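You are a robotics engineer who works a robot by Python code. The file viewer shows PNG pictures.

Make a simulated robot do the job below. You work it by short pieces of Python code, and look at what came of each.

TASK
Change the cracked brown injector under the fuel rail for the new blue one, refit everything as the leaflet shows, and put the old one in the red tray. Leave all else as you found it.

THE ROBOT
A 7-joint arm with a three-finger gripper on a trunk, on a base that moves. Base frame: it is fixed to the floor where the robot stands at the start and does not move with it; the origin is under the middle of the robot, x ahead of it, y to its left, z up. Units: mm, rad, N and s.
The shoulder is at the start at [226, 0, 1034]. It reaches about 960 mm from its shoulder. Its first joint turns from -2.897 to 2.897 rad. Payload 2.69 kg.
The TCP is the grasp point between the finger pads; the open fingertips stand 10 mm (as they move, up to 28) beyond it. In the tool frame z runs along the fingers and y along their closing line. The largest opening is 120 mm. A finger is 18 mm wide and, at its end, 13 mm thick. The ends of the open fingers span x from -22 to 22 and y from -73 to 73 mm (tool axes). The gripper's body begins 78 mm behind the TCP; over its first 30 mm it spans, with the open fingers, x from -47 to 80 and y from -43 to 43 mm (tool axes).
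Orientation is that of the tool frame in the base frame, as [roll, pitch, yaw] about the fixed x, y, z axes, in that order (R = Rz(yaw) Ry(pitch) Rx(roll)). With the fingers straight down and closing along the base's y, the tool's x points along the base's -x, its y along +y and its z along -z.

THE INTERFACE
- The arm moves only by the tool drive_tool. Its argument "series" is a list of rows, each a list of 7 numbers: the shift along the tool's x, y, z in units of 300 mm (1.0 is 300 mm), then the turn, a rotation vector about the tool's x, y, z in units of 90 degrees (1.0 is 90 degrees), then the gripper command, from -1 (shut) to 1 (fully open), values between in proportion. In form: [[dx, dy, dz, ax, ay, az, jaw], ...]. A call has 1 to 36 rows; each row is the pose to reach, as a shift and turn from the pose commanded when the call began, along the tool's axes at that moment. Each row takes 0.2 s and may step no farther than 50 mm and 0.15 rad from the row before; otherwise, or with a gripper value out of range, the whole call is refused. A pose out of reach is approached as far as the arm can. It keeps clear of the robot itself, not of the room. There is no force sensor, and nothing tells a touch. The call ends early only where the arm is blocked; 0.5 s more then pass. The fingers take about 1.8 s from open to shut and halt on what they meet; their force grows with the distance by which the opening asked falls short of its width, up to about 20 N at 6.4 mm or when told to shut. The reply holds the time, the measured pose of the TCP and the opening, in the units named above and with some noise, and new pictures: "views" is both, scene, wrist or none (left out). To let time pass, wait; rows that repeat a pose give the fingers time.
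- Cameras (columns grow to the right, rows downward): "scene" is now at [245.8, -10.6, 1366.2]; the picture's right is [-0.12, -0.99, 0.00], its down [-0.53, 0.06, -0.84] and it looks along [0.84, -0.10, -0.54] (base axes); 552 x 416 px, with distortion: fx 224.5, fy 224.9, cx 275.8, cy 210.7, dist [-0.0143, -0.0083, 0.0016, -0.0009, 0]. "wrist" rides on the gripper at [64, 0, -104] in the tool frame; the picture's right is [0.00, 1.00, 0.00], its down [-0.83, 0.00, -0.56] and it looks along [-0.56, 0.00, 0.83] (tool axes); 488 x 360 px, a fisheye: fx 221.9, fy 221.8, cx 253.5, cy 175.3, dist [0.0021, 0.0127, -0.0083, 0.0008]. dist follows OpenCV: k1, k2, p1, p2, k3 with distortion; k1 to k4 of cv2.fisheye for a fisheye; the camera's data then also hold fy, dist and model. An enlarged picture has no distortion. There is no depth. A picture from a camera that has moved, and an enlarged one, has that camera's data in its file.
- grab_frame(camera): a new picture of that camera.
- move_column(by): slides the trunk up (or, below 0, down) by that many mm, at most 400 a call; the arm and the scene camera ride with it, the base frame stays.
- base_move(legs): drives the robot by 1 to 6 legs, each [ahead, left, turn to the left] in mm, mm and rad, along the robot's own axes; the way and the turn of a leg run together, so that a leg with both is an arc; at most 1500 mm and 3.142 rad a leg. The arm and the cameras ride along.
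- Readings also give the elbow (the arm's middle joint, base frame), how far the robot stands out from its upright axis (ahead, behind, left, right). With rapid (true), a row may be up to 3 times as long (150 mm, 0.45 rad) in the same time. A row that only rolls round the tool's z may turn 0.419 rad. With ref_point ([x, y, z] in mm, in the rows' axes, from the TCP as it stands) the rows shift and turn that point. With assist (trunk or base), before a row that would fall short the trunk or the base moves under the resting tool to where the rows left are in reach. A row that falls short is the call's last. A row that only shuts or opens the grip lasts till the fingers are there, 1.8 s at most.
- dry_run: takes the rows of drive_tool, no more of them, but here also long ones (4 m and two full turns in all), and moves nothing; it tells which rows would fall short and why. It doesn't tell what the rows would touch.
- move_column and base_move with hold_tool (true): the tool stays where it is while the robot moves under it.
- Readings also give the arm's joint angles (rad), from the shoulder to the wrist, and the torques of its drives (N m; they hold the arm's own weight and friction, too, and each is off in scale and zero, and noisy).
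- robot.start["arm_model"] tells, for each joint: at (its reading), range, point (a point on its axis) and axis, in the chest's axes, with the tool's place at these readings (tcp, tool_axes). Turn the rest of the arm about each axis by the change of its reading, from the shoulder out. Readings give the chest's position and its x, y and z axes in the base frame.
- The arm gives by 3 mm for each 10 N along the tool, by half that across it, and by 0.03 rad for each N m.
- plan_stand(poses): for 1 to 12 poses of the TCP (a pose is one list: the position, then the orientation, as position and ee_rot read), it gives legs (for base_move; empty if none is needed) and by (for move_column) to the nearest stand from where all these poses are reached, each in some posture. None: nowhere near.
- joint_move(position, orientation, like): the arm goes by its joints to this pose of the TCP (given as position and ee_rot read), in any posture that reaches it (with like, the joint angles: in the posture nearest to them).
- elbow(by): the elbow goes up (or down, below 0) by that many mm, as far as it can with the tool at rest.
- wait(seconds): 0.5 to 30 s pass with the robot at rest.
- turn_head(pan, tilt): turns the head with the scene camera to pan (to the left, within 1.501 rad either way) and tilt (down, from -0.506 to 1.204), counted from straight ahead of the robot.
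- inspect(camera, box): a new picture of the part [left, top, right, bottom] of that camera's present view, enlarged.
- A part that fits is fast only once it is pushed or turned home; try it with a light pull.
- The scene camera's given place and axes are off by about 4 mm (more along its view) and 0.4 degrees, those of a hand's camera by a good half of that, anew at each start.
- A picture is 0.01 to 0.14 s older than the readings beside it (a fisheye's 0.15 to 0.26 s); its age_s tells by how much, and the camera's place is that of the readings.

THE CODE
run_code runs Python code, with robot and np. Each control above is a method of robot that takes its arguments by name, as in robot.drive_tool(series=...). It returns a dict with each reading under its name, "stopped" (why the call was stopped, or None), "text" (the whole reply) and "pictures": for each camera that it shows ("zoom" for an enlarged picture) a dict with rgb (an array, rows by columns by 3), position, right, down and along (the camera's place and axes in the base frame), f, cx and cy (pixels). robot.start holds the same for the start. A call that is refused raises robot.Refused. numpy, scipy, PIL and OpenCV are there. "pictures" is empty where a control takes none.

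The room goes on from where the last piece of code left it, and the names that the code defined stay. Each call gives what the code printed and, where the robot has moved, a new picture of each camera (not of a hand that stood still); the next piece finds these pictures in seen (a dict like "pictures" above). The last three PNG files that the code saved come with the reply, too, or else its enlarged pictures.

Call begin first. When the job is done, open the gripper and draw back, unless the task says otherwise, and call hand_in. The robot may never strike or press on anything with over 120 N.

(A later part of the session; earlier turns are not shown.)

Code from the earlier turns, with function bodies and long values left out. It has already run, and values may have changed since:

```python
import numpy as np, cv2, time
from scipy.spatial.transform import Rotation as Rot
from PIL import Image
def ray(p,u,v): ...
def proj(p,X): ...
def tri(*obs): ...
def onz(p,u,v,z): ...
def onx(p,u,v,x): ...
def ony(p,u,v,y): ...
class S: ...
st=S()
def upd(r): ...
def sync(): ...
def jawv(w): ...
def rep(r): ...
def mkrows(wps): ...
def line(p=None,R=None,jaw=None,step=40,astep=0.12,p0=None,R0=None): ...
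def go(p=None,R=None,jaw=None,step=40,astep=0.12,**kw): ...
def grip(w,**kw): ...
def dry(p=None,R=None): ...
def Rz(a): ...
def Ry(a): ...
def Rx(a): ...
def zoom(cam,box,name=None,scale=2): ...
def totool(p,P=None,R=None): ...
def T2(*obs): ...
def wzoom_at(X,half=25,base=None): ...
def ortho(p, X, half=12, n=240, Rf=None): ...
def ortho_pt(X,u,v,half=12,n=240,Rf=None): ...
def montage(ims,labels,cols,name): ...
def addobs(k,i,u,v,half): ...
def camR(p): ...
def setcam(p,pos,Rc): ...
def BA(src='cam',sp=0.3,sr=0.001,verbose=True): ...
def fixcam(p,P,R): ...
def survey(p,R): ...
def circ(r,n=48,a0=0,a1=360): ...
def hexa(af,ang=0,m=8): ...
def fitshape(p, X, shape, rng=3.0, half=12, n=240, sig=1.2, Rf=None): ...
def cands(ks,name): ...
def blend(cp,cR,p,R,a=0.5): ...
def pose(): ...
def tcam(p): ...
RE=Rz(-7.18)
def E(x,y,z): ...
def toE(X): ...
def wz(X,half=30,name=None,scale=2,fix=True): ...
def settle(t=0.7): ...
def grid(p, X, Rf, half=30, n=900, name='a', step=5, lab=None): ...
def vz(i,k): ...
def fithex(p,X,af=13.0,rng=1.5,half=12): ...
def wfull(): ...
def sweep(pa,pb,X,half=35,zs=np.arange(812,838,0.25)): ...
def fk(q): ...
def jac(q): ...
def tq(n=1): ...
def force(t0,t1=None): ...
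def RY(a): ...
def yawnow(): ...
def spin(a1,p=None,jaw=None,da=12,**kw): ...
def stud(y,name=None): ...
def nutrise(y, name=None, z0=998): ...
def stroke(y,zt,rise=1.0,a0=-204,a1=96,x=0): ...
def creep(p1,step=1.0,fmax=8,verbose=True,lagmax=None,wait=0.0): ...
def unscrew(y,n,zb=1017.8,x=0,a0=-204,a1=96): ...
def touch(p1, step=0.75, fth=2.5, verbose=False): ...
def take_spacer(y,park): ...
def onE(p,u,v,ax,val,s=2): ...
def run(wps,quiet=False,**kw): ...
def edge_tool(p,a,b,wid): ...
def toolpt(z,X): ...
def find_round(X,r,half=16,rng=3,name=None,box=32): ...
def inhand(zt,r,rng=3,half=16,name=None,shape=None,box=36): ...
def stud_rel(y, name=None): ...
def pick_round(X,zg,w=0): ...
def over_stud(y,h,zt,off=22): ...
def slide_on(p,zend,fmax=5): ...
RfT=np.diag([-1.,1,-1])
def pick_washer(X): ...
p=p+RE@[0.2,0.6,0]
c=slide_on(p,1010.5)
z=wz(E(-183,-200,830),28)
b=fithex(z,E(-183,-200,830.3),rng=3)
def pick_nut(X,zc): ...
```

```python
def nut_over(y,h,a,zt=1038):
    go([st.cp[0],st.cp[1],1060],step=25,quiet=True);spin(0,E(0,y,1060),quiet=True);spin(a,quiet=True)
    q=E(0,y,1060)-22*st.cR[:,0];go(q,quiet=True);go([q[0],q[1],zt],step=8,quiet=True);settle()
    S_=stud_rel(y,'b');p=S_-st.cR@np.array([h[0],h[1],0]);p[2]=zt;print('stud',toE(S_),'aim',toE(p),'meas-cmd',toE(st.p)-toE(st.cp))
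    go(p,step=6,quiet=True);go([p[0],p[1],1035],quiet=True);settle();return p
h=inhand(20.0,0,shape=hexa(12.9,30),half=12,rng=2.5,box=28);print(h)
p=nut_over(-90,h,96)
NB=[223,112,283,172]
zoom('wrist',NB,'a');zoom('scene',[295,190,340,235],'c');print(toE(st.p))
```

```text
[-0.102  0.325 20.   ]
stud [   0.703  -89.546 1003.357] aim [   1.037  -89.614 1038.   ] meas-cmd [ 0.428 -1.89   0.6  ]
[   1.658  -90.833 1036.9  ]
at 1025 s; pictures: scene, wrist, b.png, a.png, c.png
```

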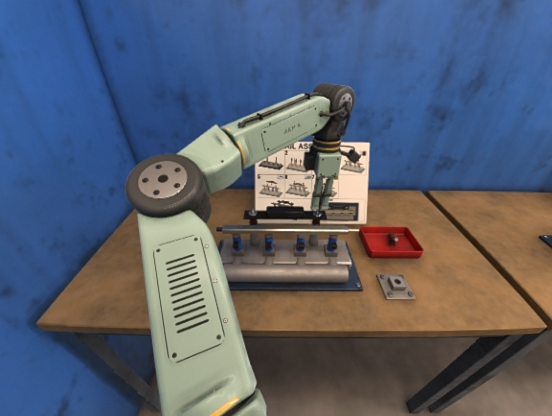

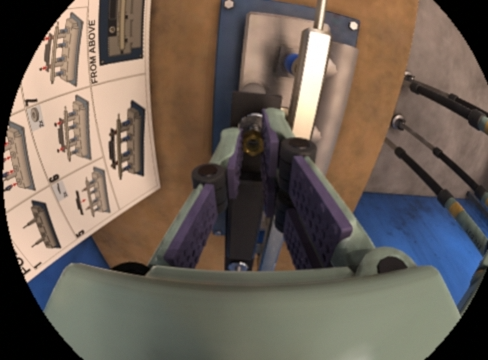

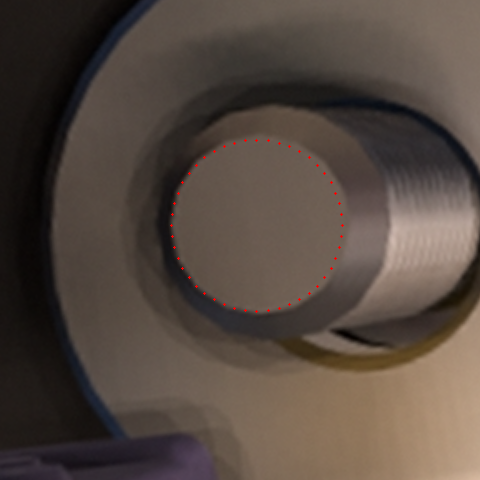

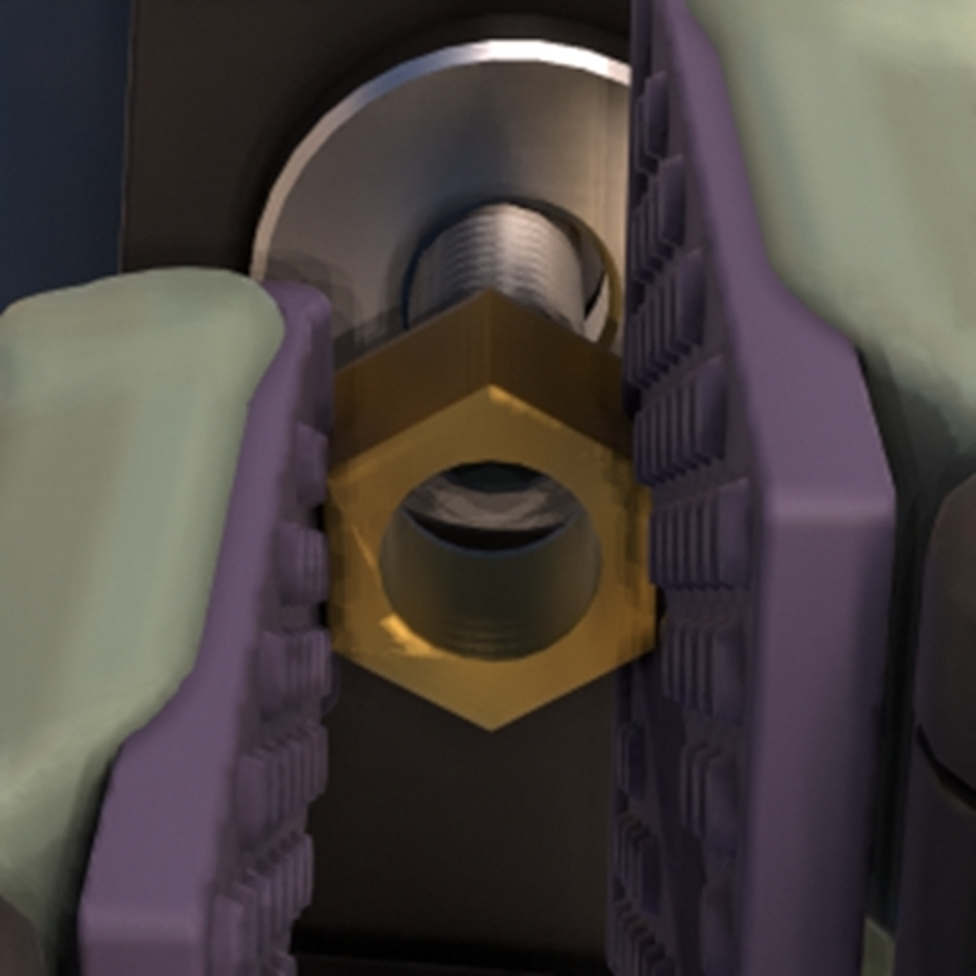

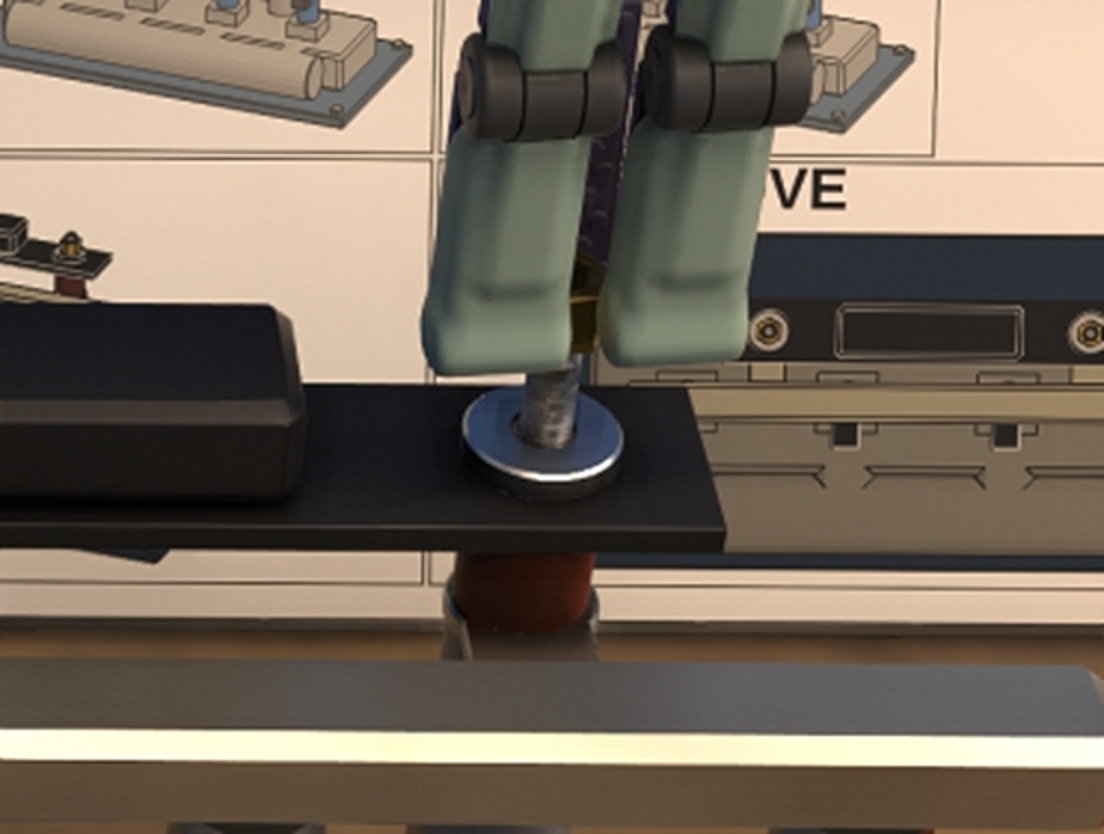

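```python
p=p+st.cR@np.array([-0.3,0.2,0]);go([p[0],p[1],1035],quiet=True)
c=touch([p[0],p[1],1018],step=1,fth=3.5,verbose=True);print(toE(c))
zoom('wrist',NB,'a');
```

```text
[   0.8  -89.3 1034. ] [   1.4  -90.2 1035.2] [ 0.5  0.2 -0.2]
[   0.8  -89.3 1033. ] [   2.2  -89.9 1034.2] [-0.1 -0.1 -0.5]
[   0.8  -89.3 1032. ] [   1.4  -90.8 1033.9] [-0.4  0.2 -0.4]
[   0.8  -89.3 1031. ] [   1.9  -90.2 1032.9] [ 0.5 -0.1 -0.1]
[   0.8  -89.3 1030. ] [   1.3  -89.9 1031. ] [-0.4 -0.   0.2]
[   0.8  -89.3 1029. ] [   1.8  -89.6 1030.4] [ 1.1 -0.3 -0.1]
[   0.8  -89.3 1028. ] [   3.1  -90.1 1029.8] [ 0.3 -0.3 -0.2]
[   0.8  -89.3 1027. ] [   2.2  -89.2 1029.4] [ 0.3 -0.6  0.1]
[   0.8  -89.3 1026. ] [   1.3  -89.7 1026.8] [ 0.4 -0.5  0. ]
[   0.8  -89.3 1025. ] [   1.2  -89.3 1025.1] [ 0.5 -0.1 -0.2]
[   0.8  -89.3 1024. ] [   1.7  -89.1 1025.3] [ 1.8 -1.3  0.2]
[   0.8  -89.3 1023. ] [   1.4  -91.1 1023.2] [-1.2 -1.6 -2. ]
[   0.8  -89.3 1022. ] [   1.4  -91.  1023.2] [ 0.8 -3.   1.4]
[   0.8  -89.3 1021. ] [   1.4  -91.  1023.2] [-0.8 -2.3  0.9]
[   0.8  -89.3 1020. ] [   1.4  -91.  1023.2] [ 1.5 -3.3  3.8]
touch [(1034.0, 1035.2, -0.2), (1033.0, 1034.2, -0.5), (1032.0, 1033.9, -0.4), (1031.0, 1032.9, -0.1), (1030.0, 1031.0, 0.2), (1029.0, 1030.4, -0.1), (1028.0, 1029.8, -0.2), (1027.0, 1029.4, 0.1), (1026.0, 1026.8, 0.0), (1025.0, 1025.1, -0.2), (1024.0, 1025.3, 0.2), (1023.0, 1023.2, -2.0), (1022.0, 1023.2, 1.4), (1021.0, 1023.2, 0.9), (1020.0, 1023.2, 3.8)]
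[   0.807  -89.336 1021.141]
at 1041 s; pictures: scene, wrist, a.png
```

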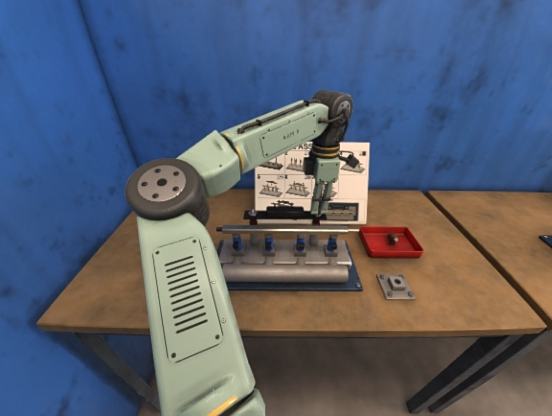

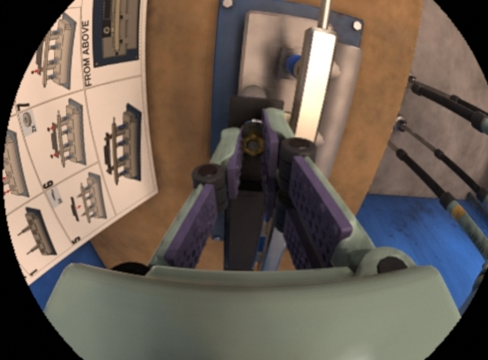

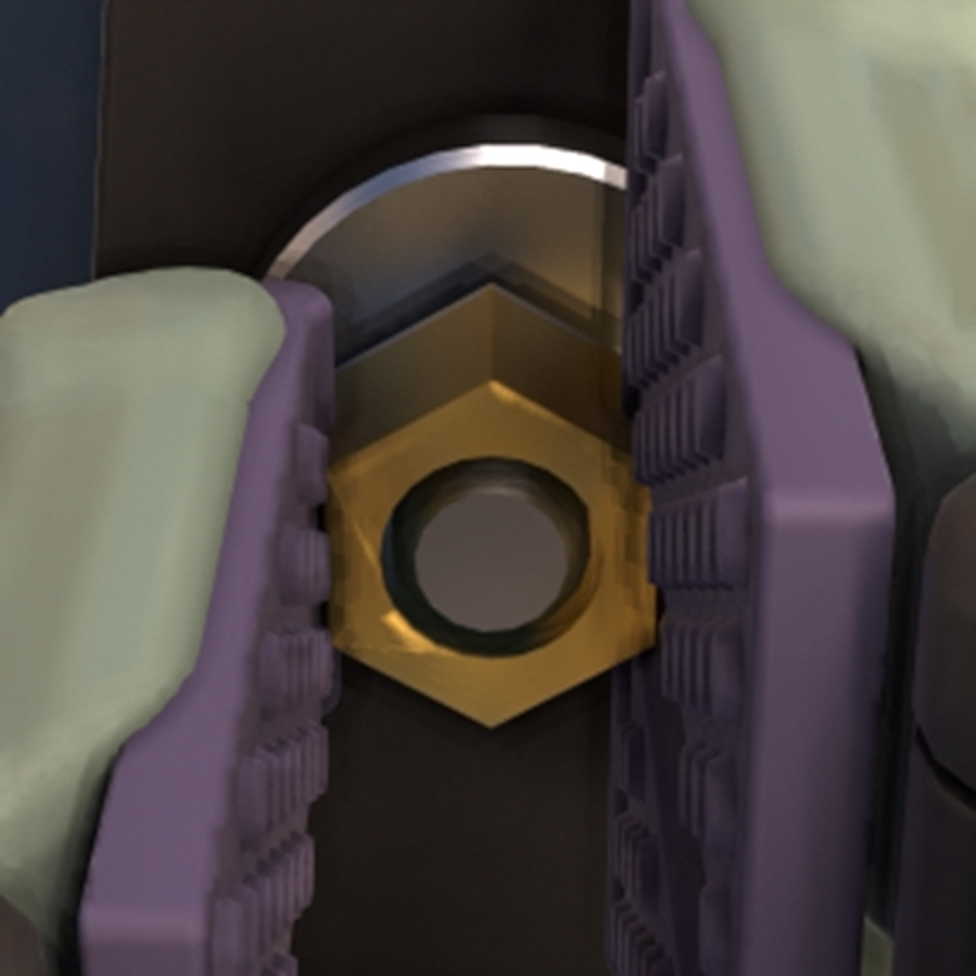

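```python
XN,YN=0.6,-89.9
go(E(XN,YN,1020.6),quiet=True);st.turn=0
def tight_stroke(a0,a1,z0,seg=60,stop=0.22,verbose=True):
    log=[];a=a0
    while a>a1+1e-6:
        b=max(a1,a-seg);spin(b,E(XN,YN,z0-1.25*(a0-b)/360),quiet=True);st.turn+=a-b;a=b
        t7=st.r['joint torques'][6];er=Rot.from_matrix(st.R@st.cR.T).as_rotvec()[2]
        log.append((b,t7,round(float(er),3),st.w,float(st.p[2])))
        if t7>stop: print('tight');break
    if verbose: print('turn',st.turn,log)
    return t7>stop
tight_stroke(96,-204,1020.6);settle(0.5)
zoom('wrist',NB,'a');z1=st.p[2];t0=tq();go(st.cp+[0,0,4],quiet=True);settle(0.5);print('pull',z1,st.p[2],force(t0)[:3]);go(st.cp-[0,0,3],quiet=True);
```

```text
turn 300 [(36, -0.06, -0.002, 12.1, 1022.9), (-24, 0.05, -0.003, 12.1, 1024.1), (-84, -0.01, 0.001, 12.1, 1023.9), (-144, -0.09, -0.001, 12.1, 1021.2), (-204, -0.04, 0.0, 12.1, 1021.0)]
pull 1021.0 1022.3 [-1.975  0.151 -9.536]
at 1052 s; pictures: scene, wrist, a.png
```

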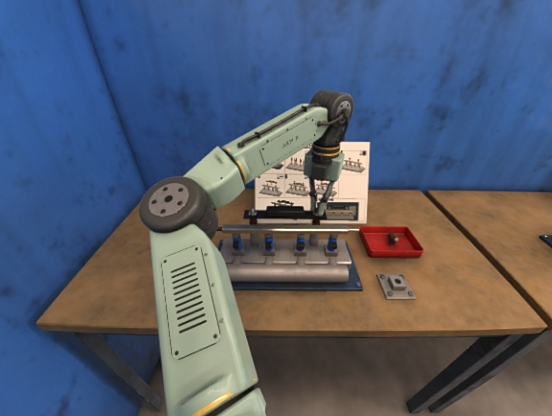

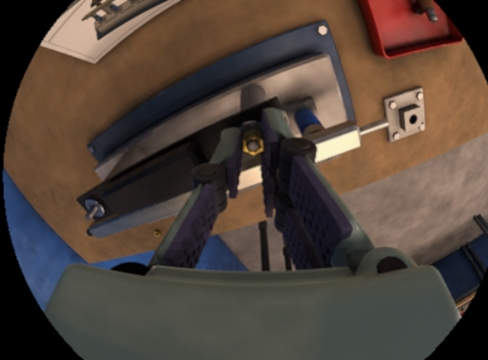

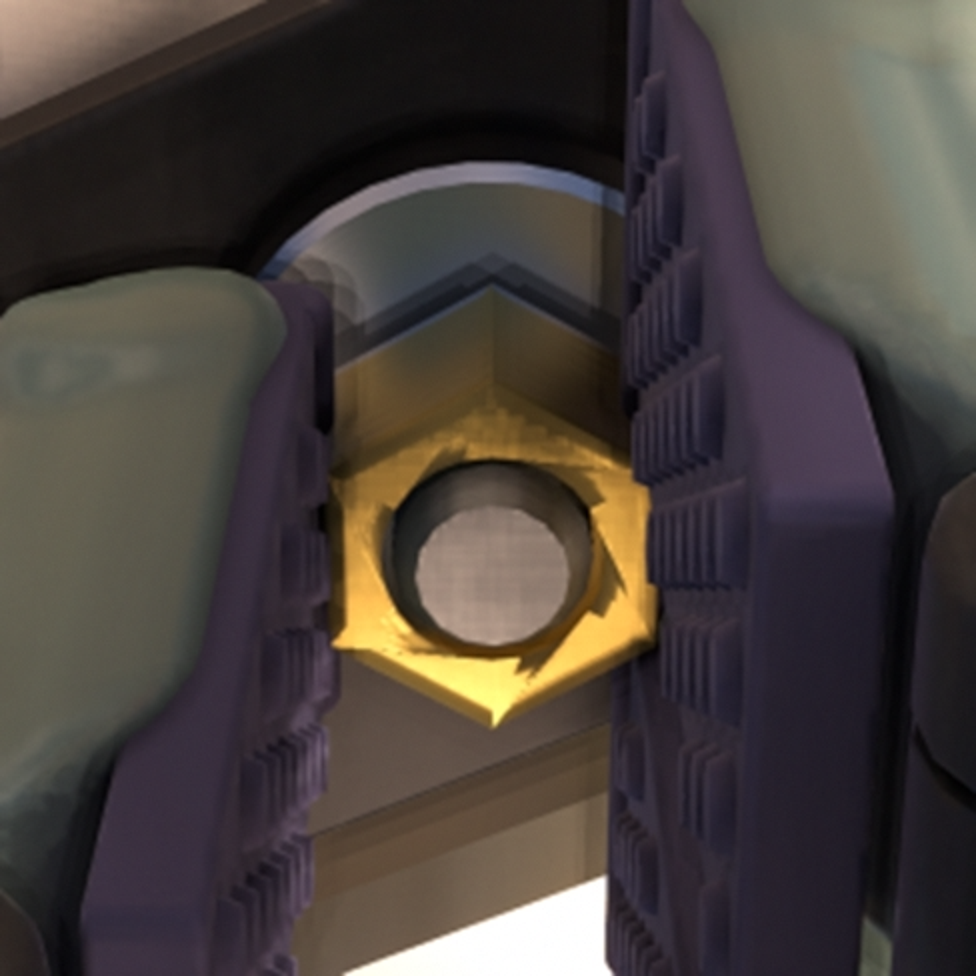

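```python
def regrip(a0,zb=1022.0):
    z0=max(1016.8,zb-1.25*st.turn/360)
    grip(21,quiet=True);go(E(XN,YN,z0),quiet=True);spin(a0,quiet=True);grip(0,quiet=True);return z0
for i in range(3):
    z0=regrip(96)
    if tight_stroke(96,-204,z0): break
settle(0.5);zoom('wrist',NB,'a');
```

```text
turn 600 [(36, -0.04, -0.001, 12.0, 1021.5), (-24, -0.02, -0.002, 12.0, 1021.3), (-84, -0.04, -0.008, 12.0, 1020.1), (-144, -0.01, -0.007, 12.0, 1019.9), (-204, -0.02, 0.0, 12.0, 1020.5)]
turn 900 [(36, 0.0, -0.006, 12.1, 1021.9), (-24, -0.03, -0.005, 12.1, 1021.7), (-84, -0.1, -0.005, 12.1, 1021.2), (-144, -0.01, -0.004, 12.1, 1021.0), (-204, -0.01, -0.004, 12.1, 1019.2)]
turn 1200 [(36, -0.01, -0.003, 11.8, 1020.6), (-24, -0.08, -0.004, 11.8, 1019.6), (-84, 0.02, -0.004, 11.8, 1019.4), (-144, -0.07, -0.003, 11.8, 1018.5), (-204, -0.05, -0.006, 11.8, 1018.6)]
at 1107 s; pictures: scene, wrist, a.png
```

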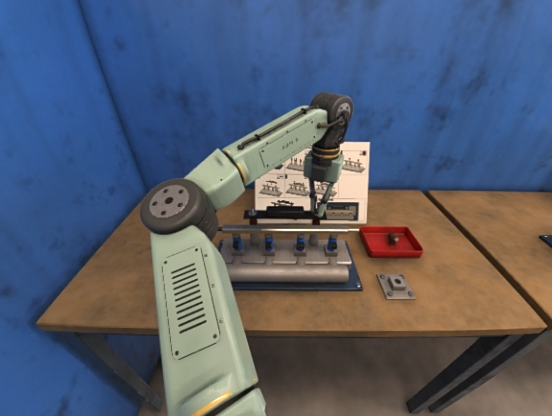

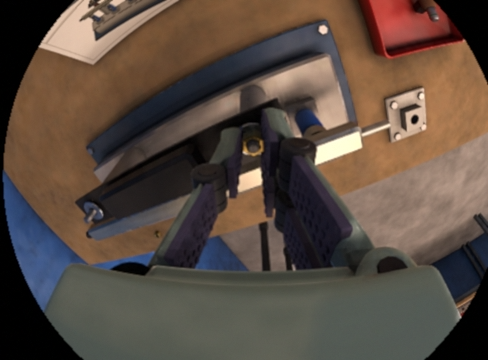

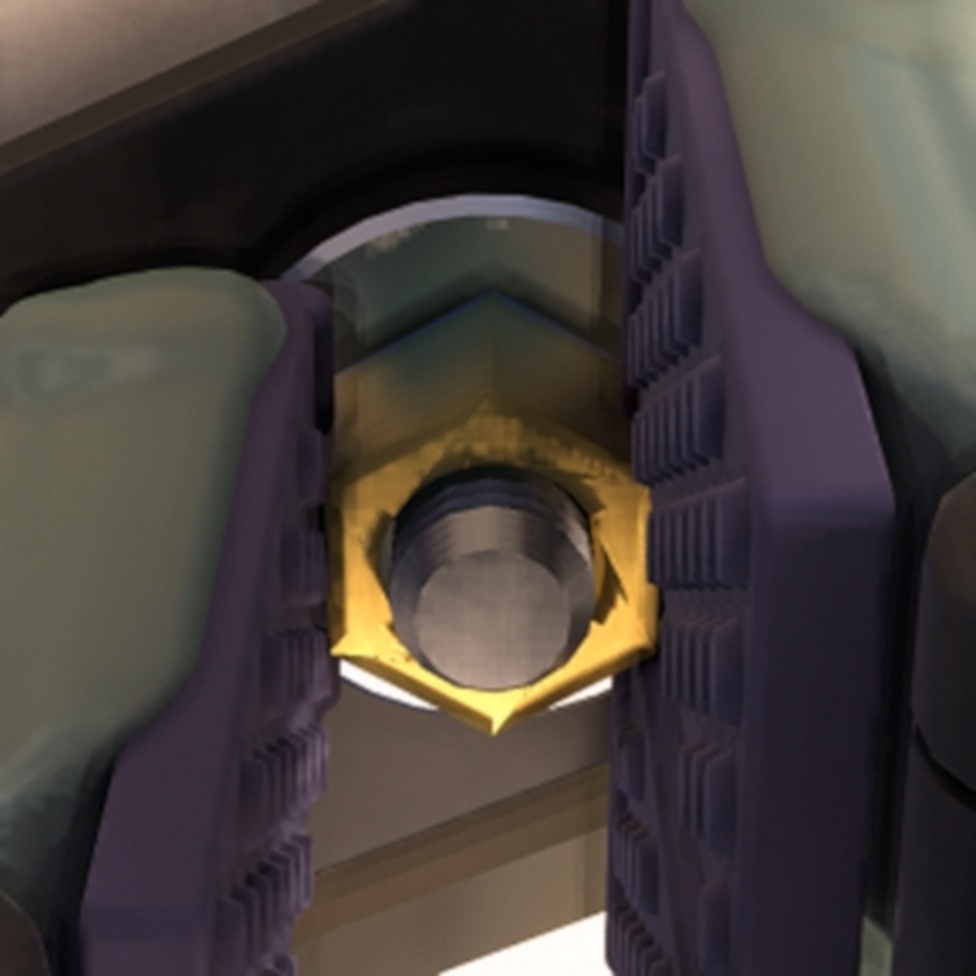

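```python
def snug(a0,a1,z0,seg=10):
    a=a0;w0=st.w;prev=0
    while a>a1+1e-6:
        b=max(a1,a-seg);spin(b,E(XN,YN,max(1016.6,z0-1.25*(a0-b)/360)),quiet=True);st.turn+=a-b;a=b
        t7=st.r['joint torques'][6];er=Rot.from_matrix(st.R@st.cR.T).as_rotvec()[2]
        print(st.turn,b,t7,round(float(er),3),st.w,st.p[2])
        if t7>0.2 or st.w>w0+0.8: return True
    return False
z0=regrip(96);print(st.w)
done=snug(96,-204,z0);settle(0.5);print(done,st.r['joint torques'])
zoom('wrist',NB,'a');
```

```text
11.9
1210 86 -0.12 -0.0 11.9 1018.2
1220 76 0.01 0.0 11.9 1018.4
1230 66 -0.01 -0.0 11.9 1018.4
1240 56 0.02 0.003 11.9 1018.4
1250 46 -0.04 -0.006 11.9 1018.4
1260 36 0.02 -0.0 11.9 1018.3
1270 26 -0.02 -0.004 11.9 1018.3
1280 16 0.05 0.002 11.9 1018.3
1290 6 -0.01 0.001 11.9 1018.3
1300 -4 0.0 -0.001 11.9 1018.3
1310 -14 0.02 -0.002 11.9 1019.1
1320 -24 0.04 -0.002 11.9 1019.1
1330 -34 -0.07 -0.008 11.9 1019.1
1340 -44 0.0 -0.003 11.9 1019.1
1350 -54 -0.06 -0.008 11.9 1019.1
1360 -64 -0.01 -0.004 11.9 1019.1
1370 -74 0.01 -0.004 11.9 1019.1
1380 -84 0.04 0.001 11.9 1017.6
1390 -94 0.05 -0.005 11.9 1017.6
1400 -104 0.03 -0.0 11.9 1017.6
1410 -114 0.09 -0.001 11.9 1017.6
1420 -124 0.11 -0.003 11.9 1017.6
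1430 -134 0.08 0.001 11.9 1017.6
1440 -144 0.09 0.006 11.9 1017.6
1450 -154 0.03 -0.002 11.9 1017.6
1460 -164 0.09 0.005 11.9 1017.6
1470 -174 0.08 -0.0 11.9 1017.2
1480 -184 0.1 0.0 11.9 1017.2
1490 -194 0.1 -0.001 11.9 1017.2
1500 -204 0.03 0.002 11.9 1017.2
False [-0.15, 21.18, -13.14, -2.84, 0.23, 0.32, 0.02]
at 1140 s; pictures: scene, wrist, a.png
```

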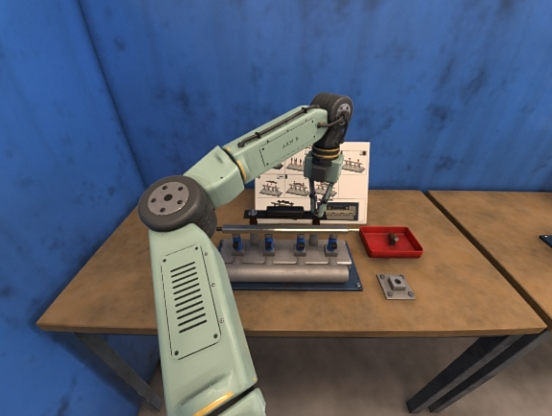

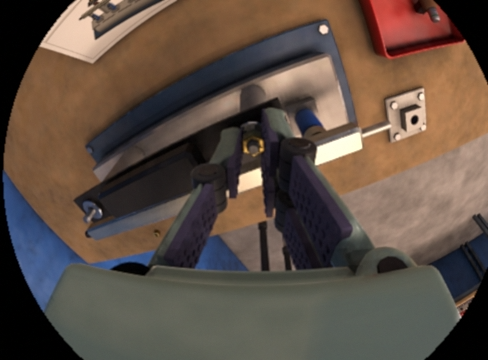

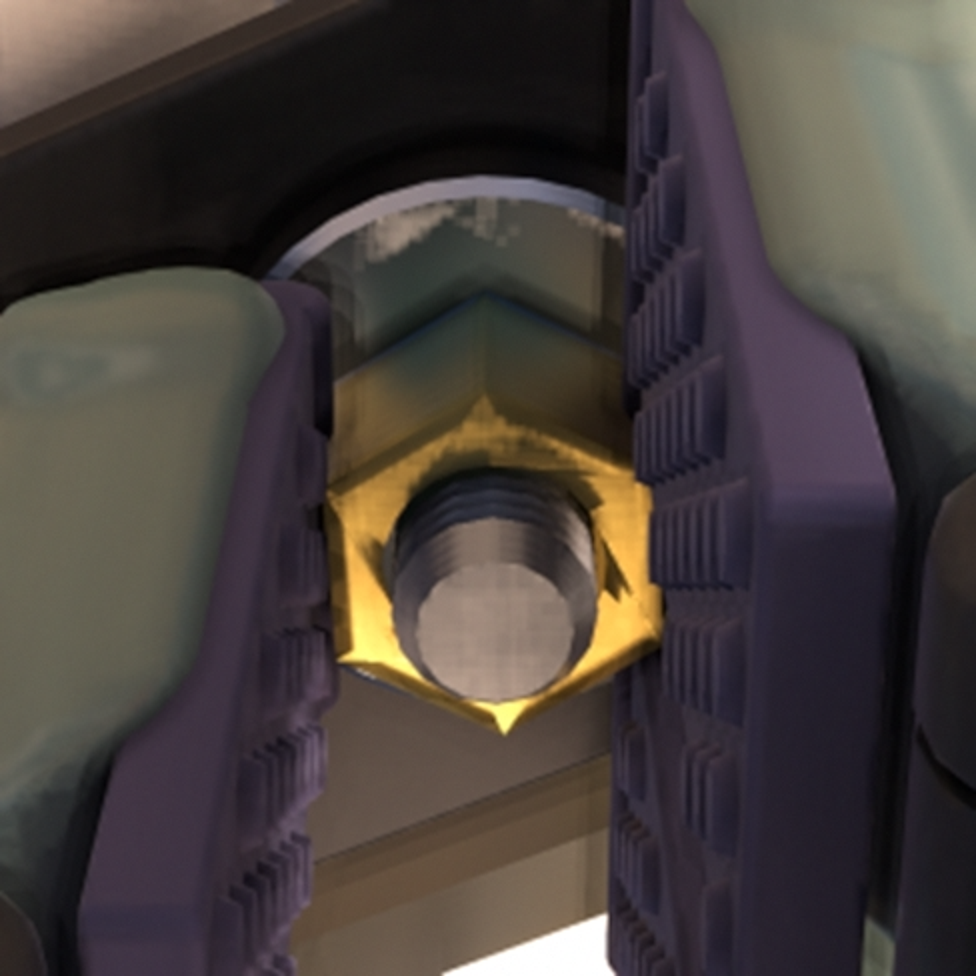

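```python
z0=regrip(99);print(st.w)
done=snug(99,9,z0,seg=5);settle(0.5);print(done,st.r['joint torques'])
zoom('wrist',NB,'a');
```

```text
12.3
1505 94 0.12 0.001 12.3 1020.0
1510 89 0.14 0.003 12.3 1019.7
1515 84 0.21 0.006 12.3 1019.8
True [-0.51, 17.24, -10.18, -1.83, -0.6, -0.73, 0.11]
at 1150 s; pictures: scene, wrist, a.png
```

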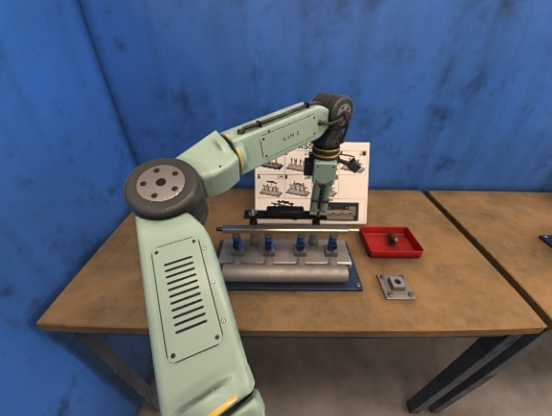

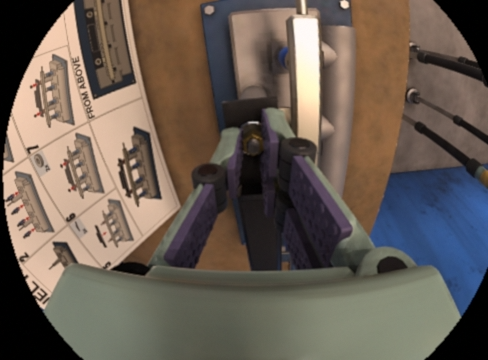

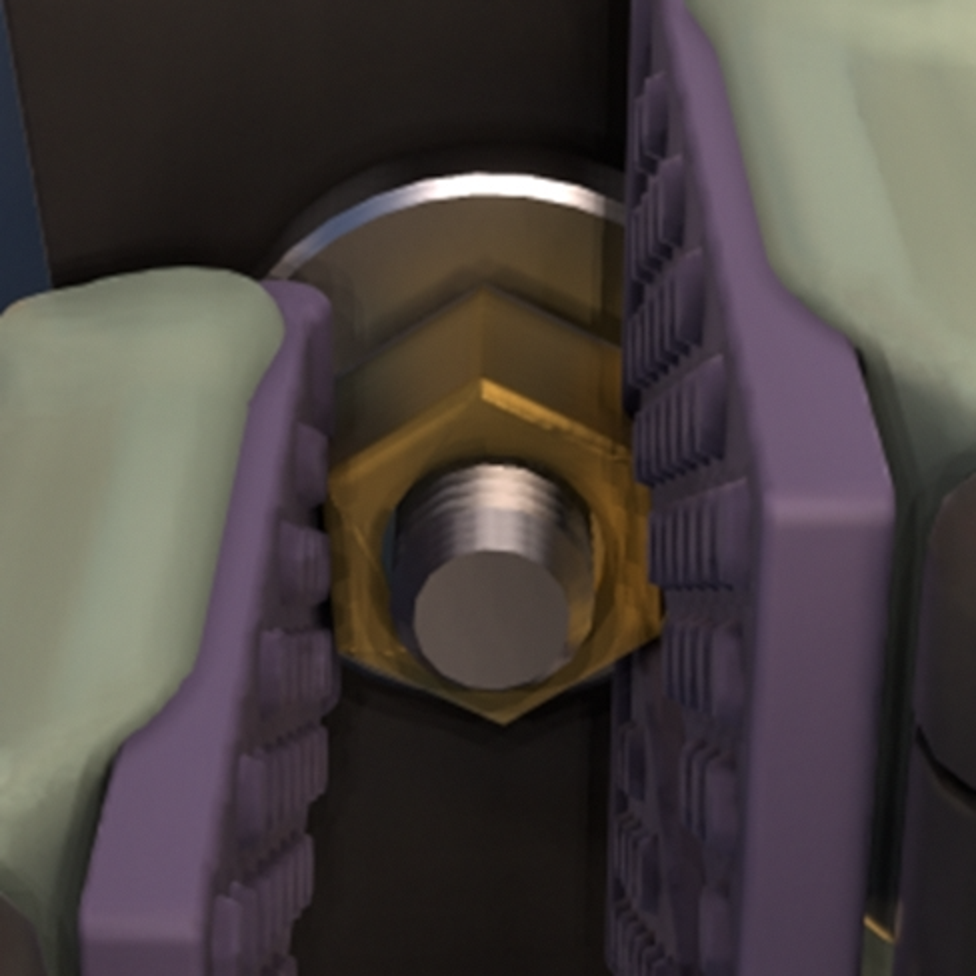

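```python
def nut_lag():
    z=zoom('wrist',NB);q=tcam(z);best=None
    for a in np.arange(10,51,1.5):
        Y,s_,im=fitshape(q,[0,0,20],hexa(12.9,a),rng=1.5,half=12,n=160,Rf=RfT)
        if best is None or s_>best[0]: best=(s_,a,im)
    return best[1]-30,best[2]
ims=[];lb=[]
for k in range(10):
    spin(st.yaw-5,quiet=True);st.turn+=5;t7=st.r['joint torques'][6];settle(0.5)
    lag,im=nut_lag();ims.append(im);lb.append(str(st.yaw));print(st.turn,st.yaw,'t7',t7,st.r['joint torques'][6],'w',st.w,'lag',lag,'nut',(st.yaw+lag)%60)
    if lag>=9: break
montage(ims,lb,5,'b');zoom('wrist',NB,'a');
```

```text
1520 79 t7 0.15 0.13 w 12.3 lag 5.5 nut 24.5
1525 74 t7 0.19 0.09 w 12.3 lag 7.0 nut 21.0
1530 69 t7 0.21 0.07 w 12.3 lag 8.5 nut 17.5
1535 64 t7 0.15 0.1 w 12.3 lag 8.5 nut 12.5
1540 59 t7 0.2 0.18 w 12.3 lag 11.5 nut 10.5
at 1155 s; pictures: scene, wrist, b.png, a.png
```

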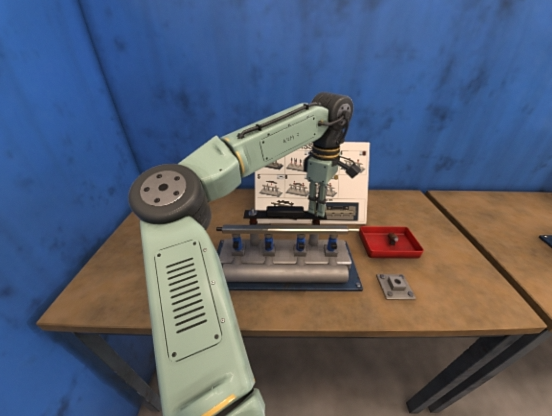

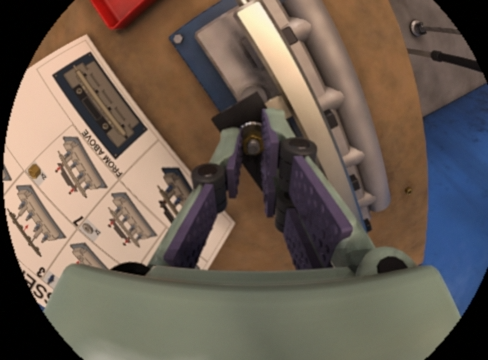

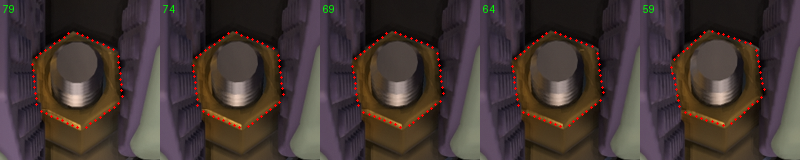

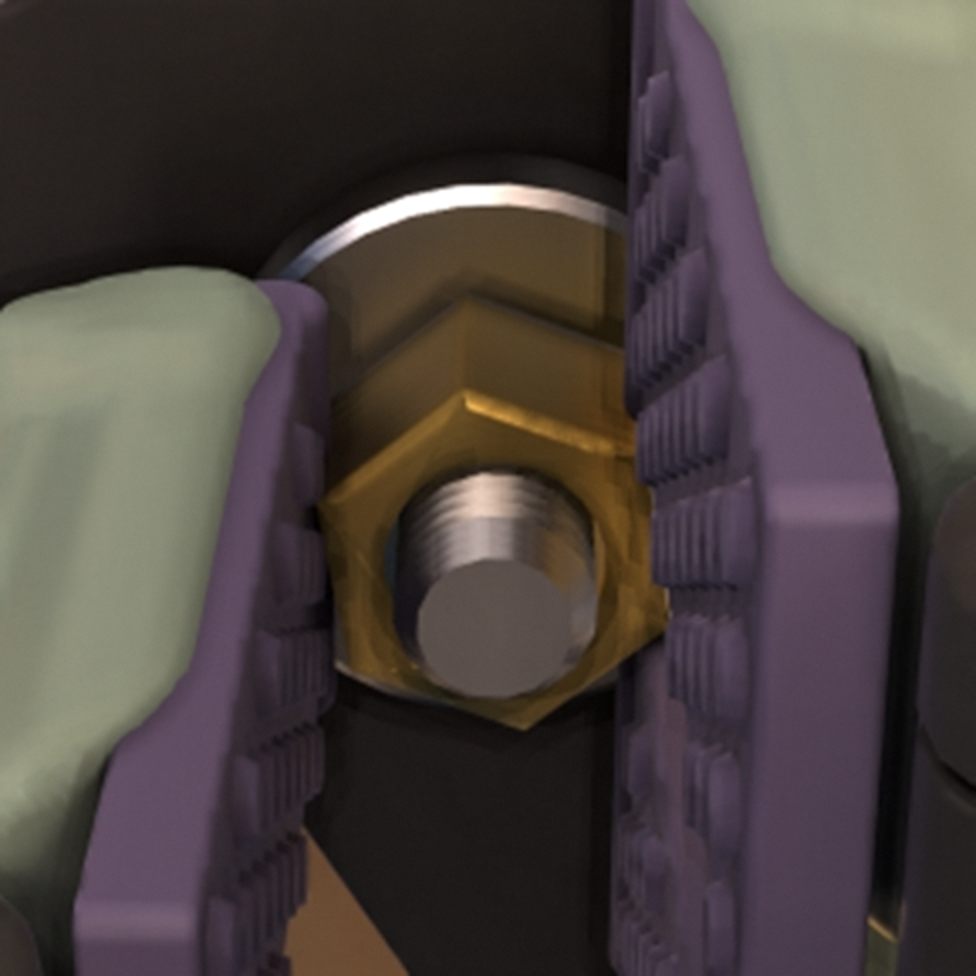

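```python
def final_snug(a0,n=8,lagmax=9):
    regrip(a0);settle(0.5);lag,im=nut_lag();print('start',st.w,lag,(st.yaw+lag)%60);ims=[im];lb=['0']
    for k in range(n):
        spin(st.yaw-5,quiet=True);st.turn+=5;t7=st.r['joint torques'][6];settle(0.5)
        lag,im=nut_lag();ims.append(im);lb.append(str(st.yaw));print(st.turn,st.yaw,'t7',t7,st.r['joint torques'][6],'w',st.w,'lag',lag,'nut',(st.yaw+lag)%60)
        if lag>=lagmax: break
    montage(ims,lb,5,'b');return lag
lag=final_snug(70,n=10);zoom('wrist',NB,'a');
```

```text
start 12.1 -0.5 9.5
1545 65 t7 0.18 0.14 w 12.1 lag 5.5 nut 10.5
1550 60 t7 0.2 0.14 w 12.4 lag 8.5 nut 8.5
1555 55 t7 0.21 0.17 w 13.0 lag 13.0 nut 8.0
at 1162 s; pictures: scene, wrist, b.png, a.png
```

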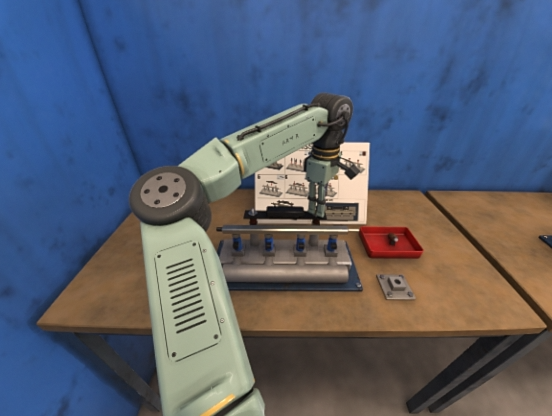

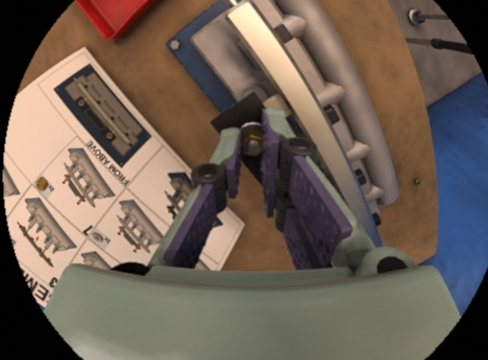

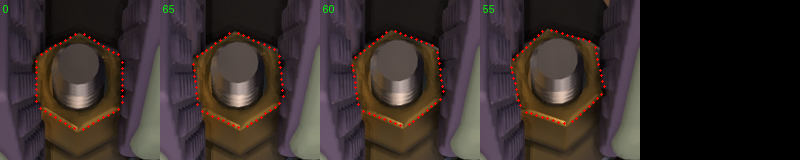

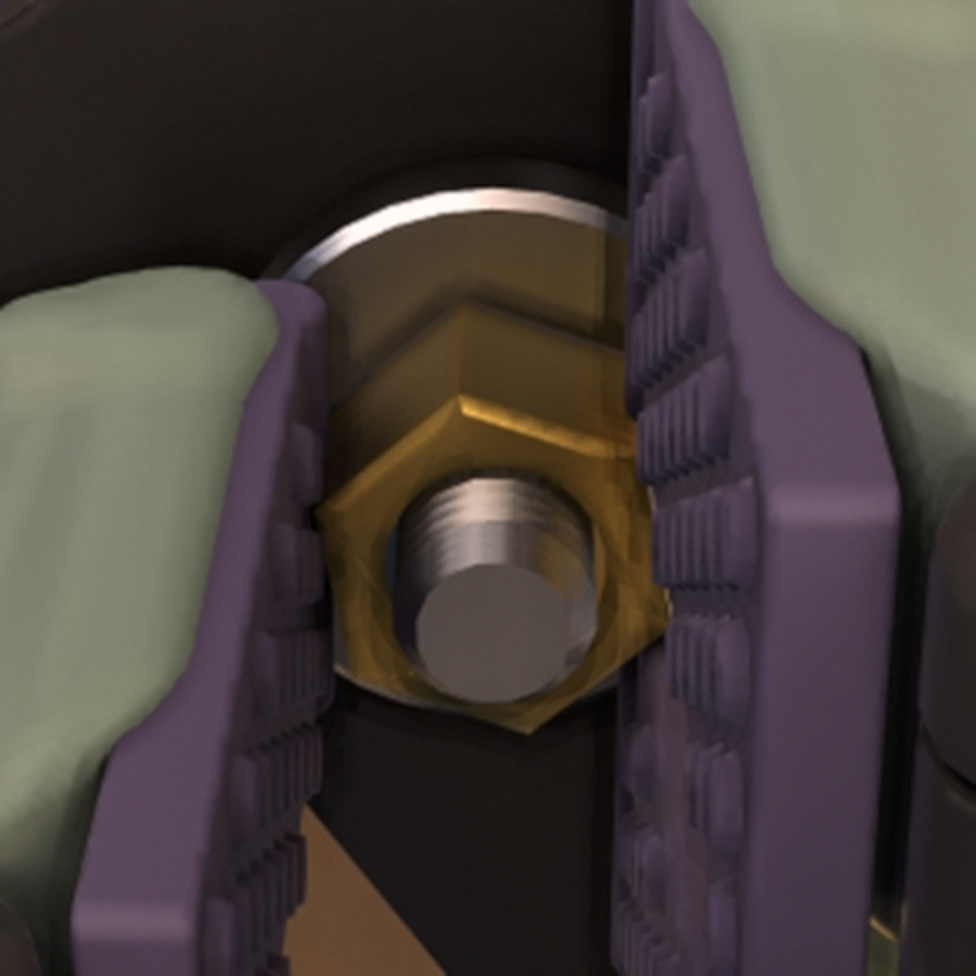

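```python
grip(22,quiet=True);go(E(XN,YN,1040),step=8,quiet=True);go(E(XN,YN,1060),quiet=True)
spin(0,E(-183,220,1050),jaw=jawv(24),quiet=True);go(E(-183,220,870),step=25,quiet=True);settle()
z=wz(E(-183,220,830),28);b=fithex(z,E(-183,220,830.3),rng=3);print(b[1],toE(b[2]),toolpt(z,b[2]),toE(z['P']),toE(st.p))
assert abs(b[1]-30)<3
h=pick_nut(st.cp+st.cR@toolpt(z,b[2]),849.3)
h=inhand(20.0,0,shape=hexa(12.9,30),half=12,rng=2.5,box=28,name='c');print(h)
p=nut_over(90,h,106)
zoom('wrist',NB,'a');print(toE(st.p))
```

```text
30 [-182.395  220.475  830.3  ] [-0.748 -0.112 43.402] [-183.229  220.702  873.7  ] [-183.229  220.702  873.7  ]
before [ 0.661 -0.075 20.8  ] [-181.914  220.666  852.9  ]
trimmed [ 0.688 -0.125 20.8  ]
w 12.0
held [ 0.102  0.325 20.8  ] 12.0
[ 0.497  0.326 20.   ]
stud [  -0.095   89.725 1002.678] aim [   0.081   90.293 1038.   ] meas-cmd [0.707 0.128 2.   ]
[  -0.45    89.921 1038.1  ]
at 1187 s; pictures: scene, wrist, c.png, b.png, a.png
```

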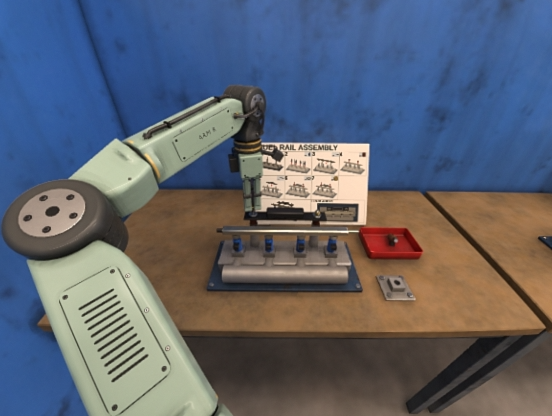

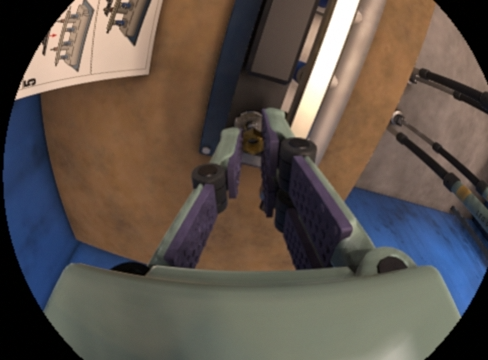

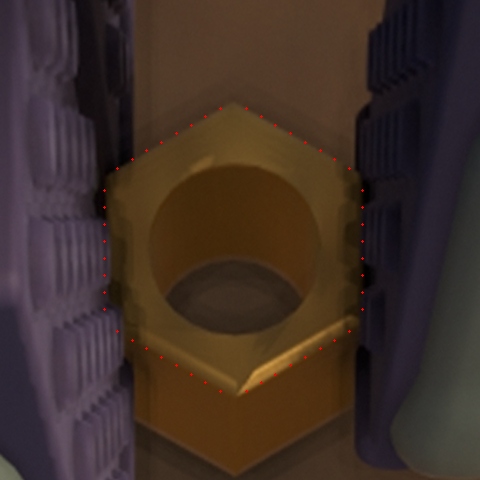

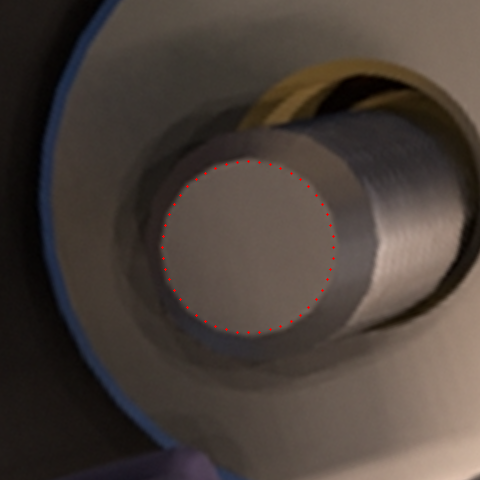

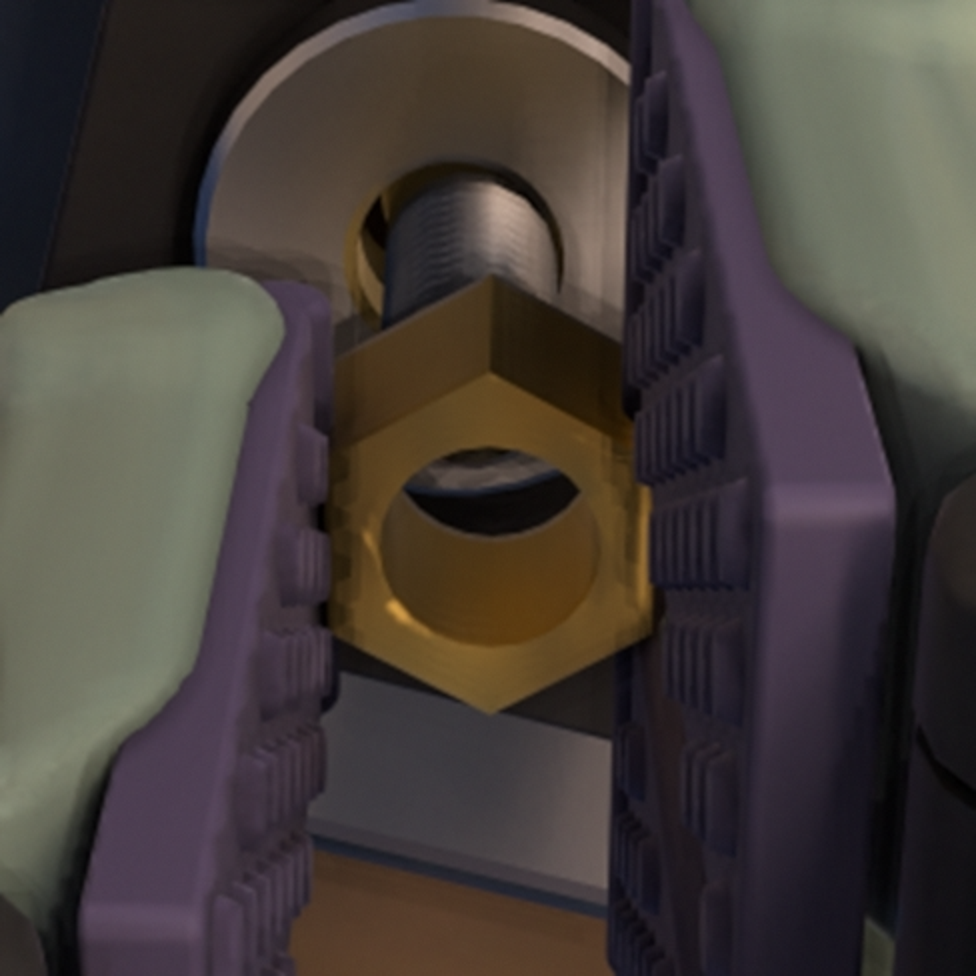

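```python
p=p+st.cR@np.array([0.4,-0.8,0]);go([p[0],p[1],1033],quiet=True);settle()
zoom('wrist',NB,'a');print(toE(st.cp),toE(st.p))
```

```text
[   0.96    90.129 1033.   ] [   1.956   90.023 1034.8  ]
at 1188 s; pictures: scene, wrist, a.png
```

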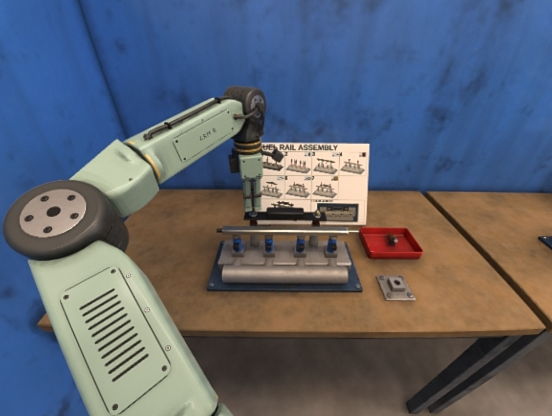

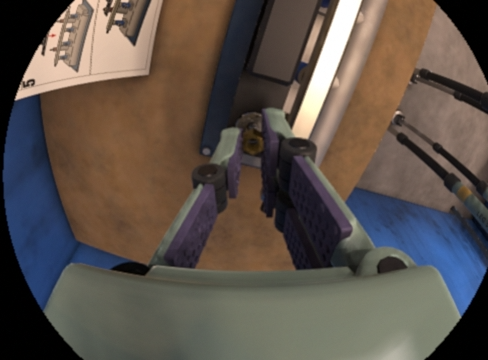

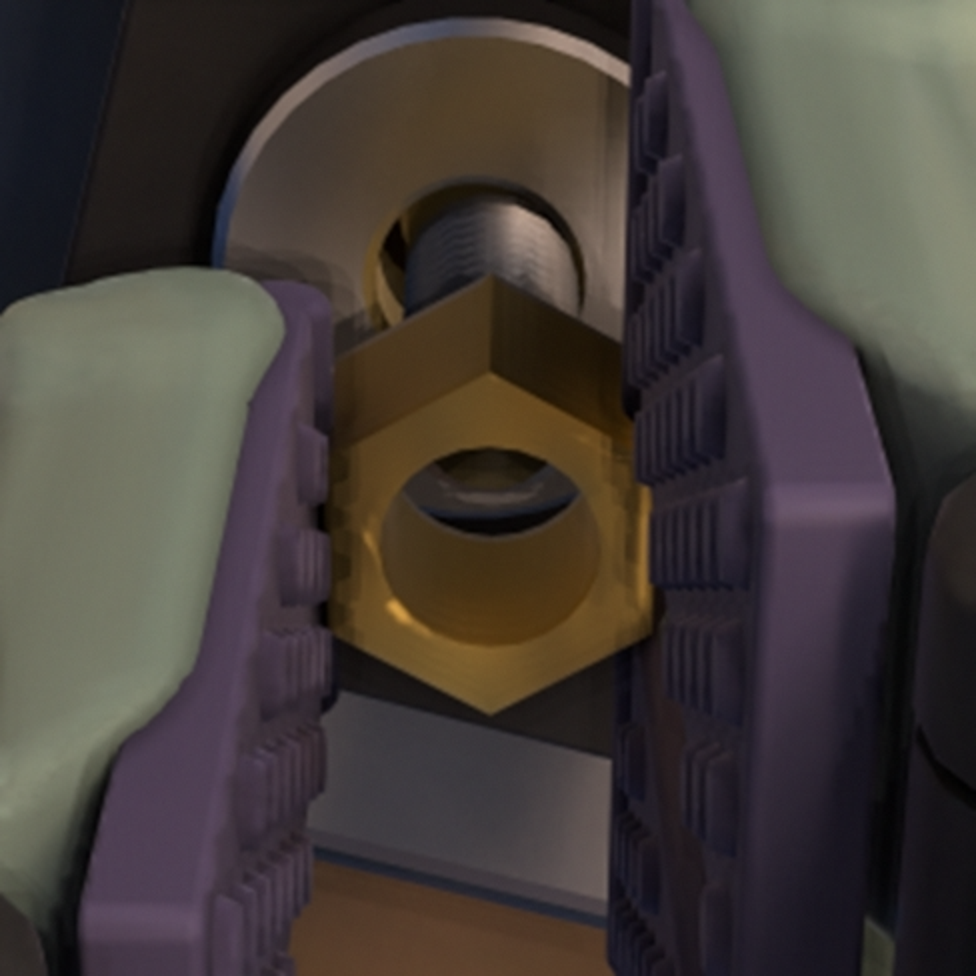

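```python
c=touch([p[0],p[1],1017],step=1,fth=3.5,verbose=False);print(toE(c),toE(st.p))
zoom('wrist',NB,'a')
if c is not None and c[2]<1026:
    XN,YN=0.7,89.8;zc=c[2]-0.6
    go(E(XN,YN,zc),quiet=True);st.turn=0
    tight_stroke(106,-194,zc);settle(0.5)
    zoom('wrist',NB,'b');z1=st.p[2];t0=tq();go(st.cp+[0,0,4],quiet=True);settle(0.5);print('pull',z1,st.p[2],force(t0)[:3]);go(st.cp-[0,0,3],quiet=True)
```

```text
touch [(1032.0, 1034.6, 0.2), (1031.0, 1033.3, -0.4), (1030.0, 1033.5, -0.1), (1029.0, 1030.8, 0.3), (1028.0, 1031.7, -0.1), (1027.0, 1028.5, -0.1), (1026.0, 1028.4, -0.1), (1025.0, 1027.1, -0.1), (1024.0, 1027.4, 0.2), (1023.0, 1024.0, -0.9), (1022.0, 1024.0, 2.4), (1021.0, 1023.9, 4.8)]
[   0.96    90.129 1022.434] [   0.355   90.728 1023.9  ]
turn 300 [(46, -0.05, 0.001, 12.0, 1024.2), (-14, 0.01, -0.001, 12.0, 1024.0), (-74, -0.03, 0.002, 12.0, 1024.0), (-134, -0.08, -0.004, 12.0, 1023.3), (-194, -0.07, -0.005, 12.0, 1025.1)]
pull 1025.1 1025.1 [-1.588  2.046 -8.158]
at 1212 s; pictures: scene, wrist, a.png, b.png
```

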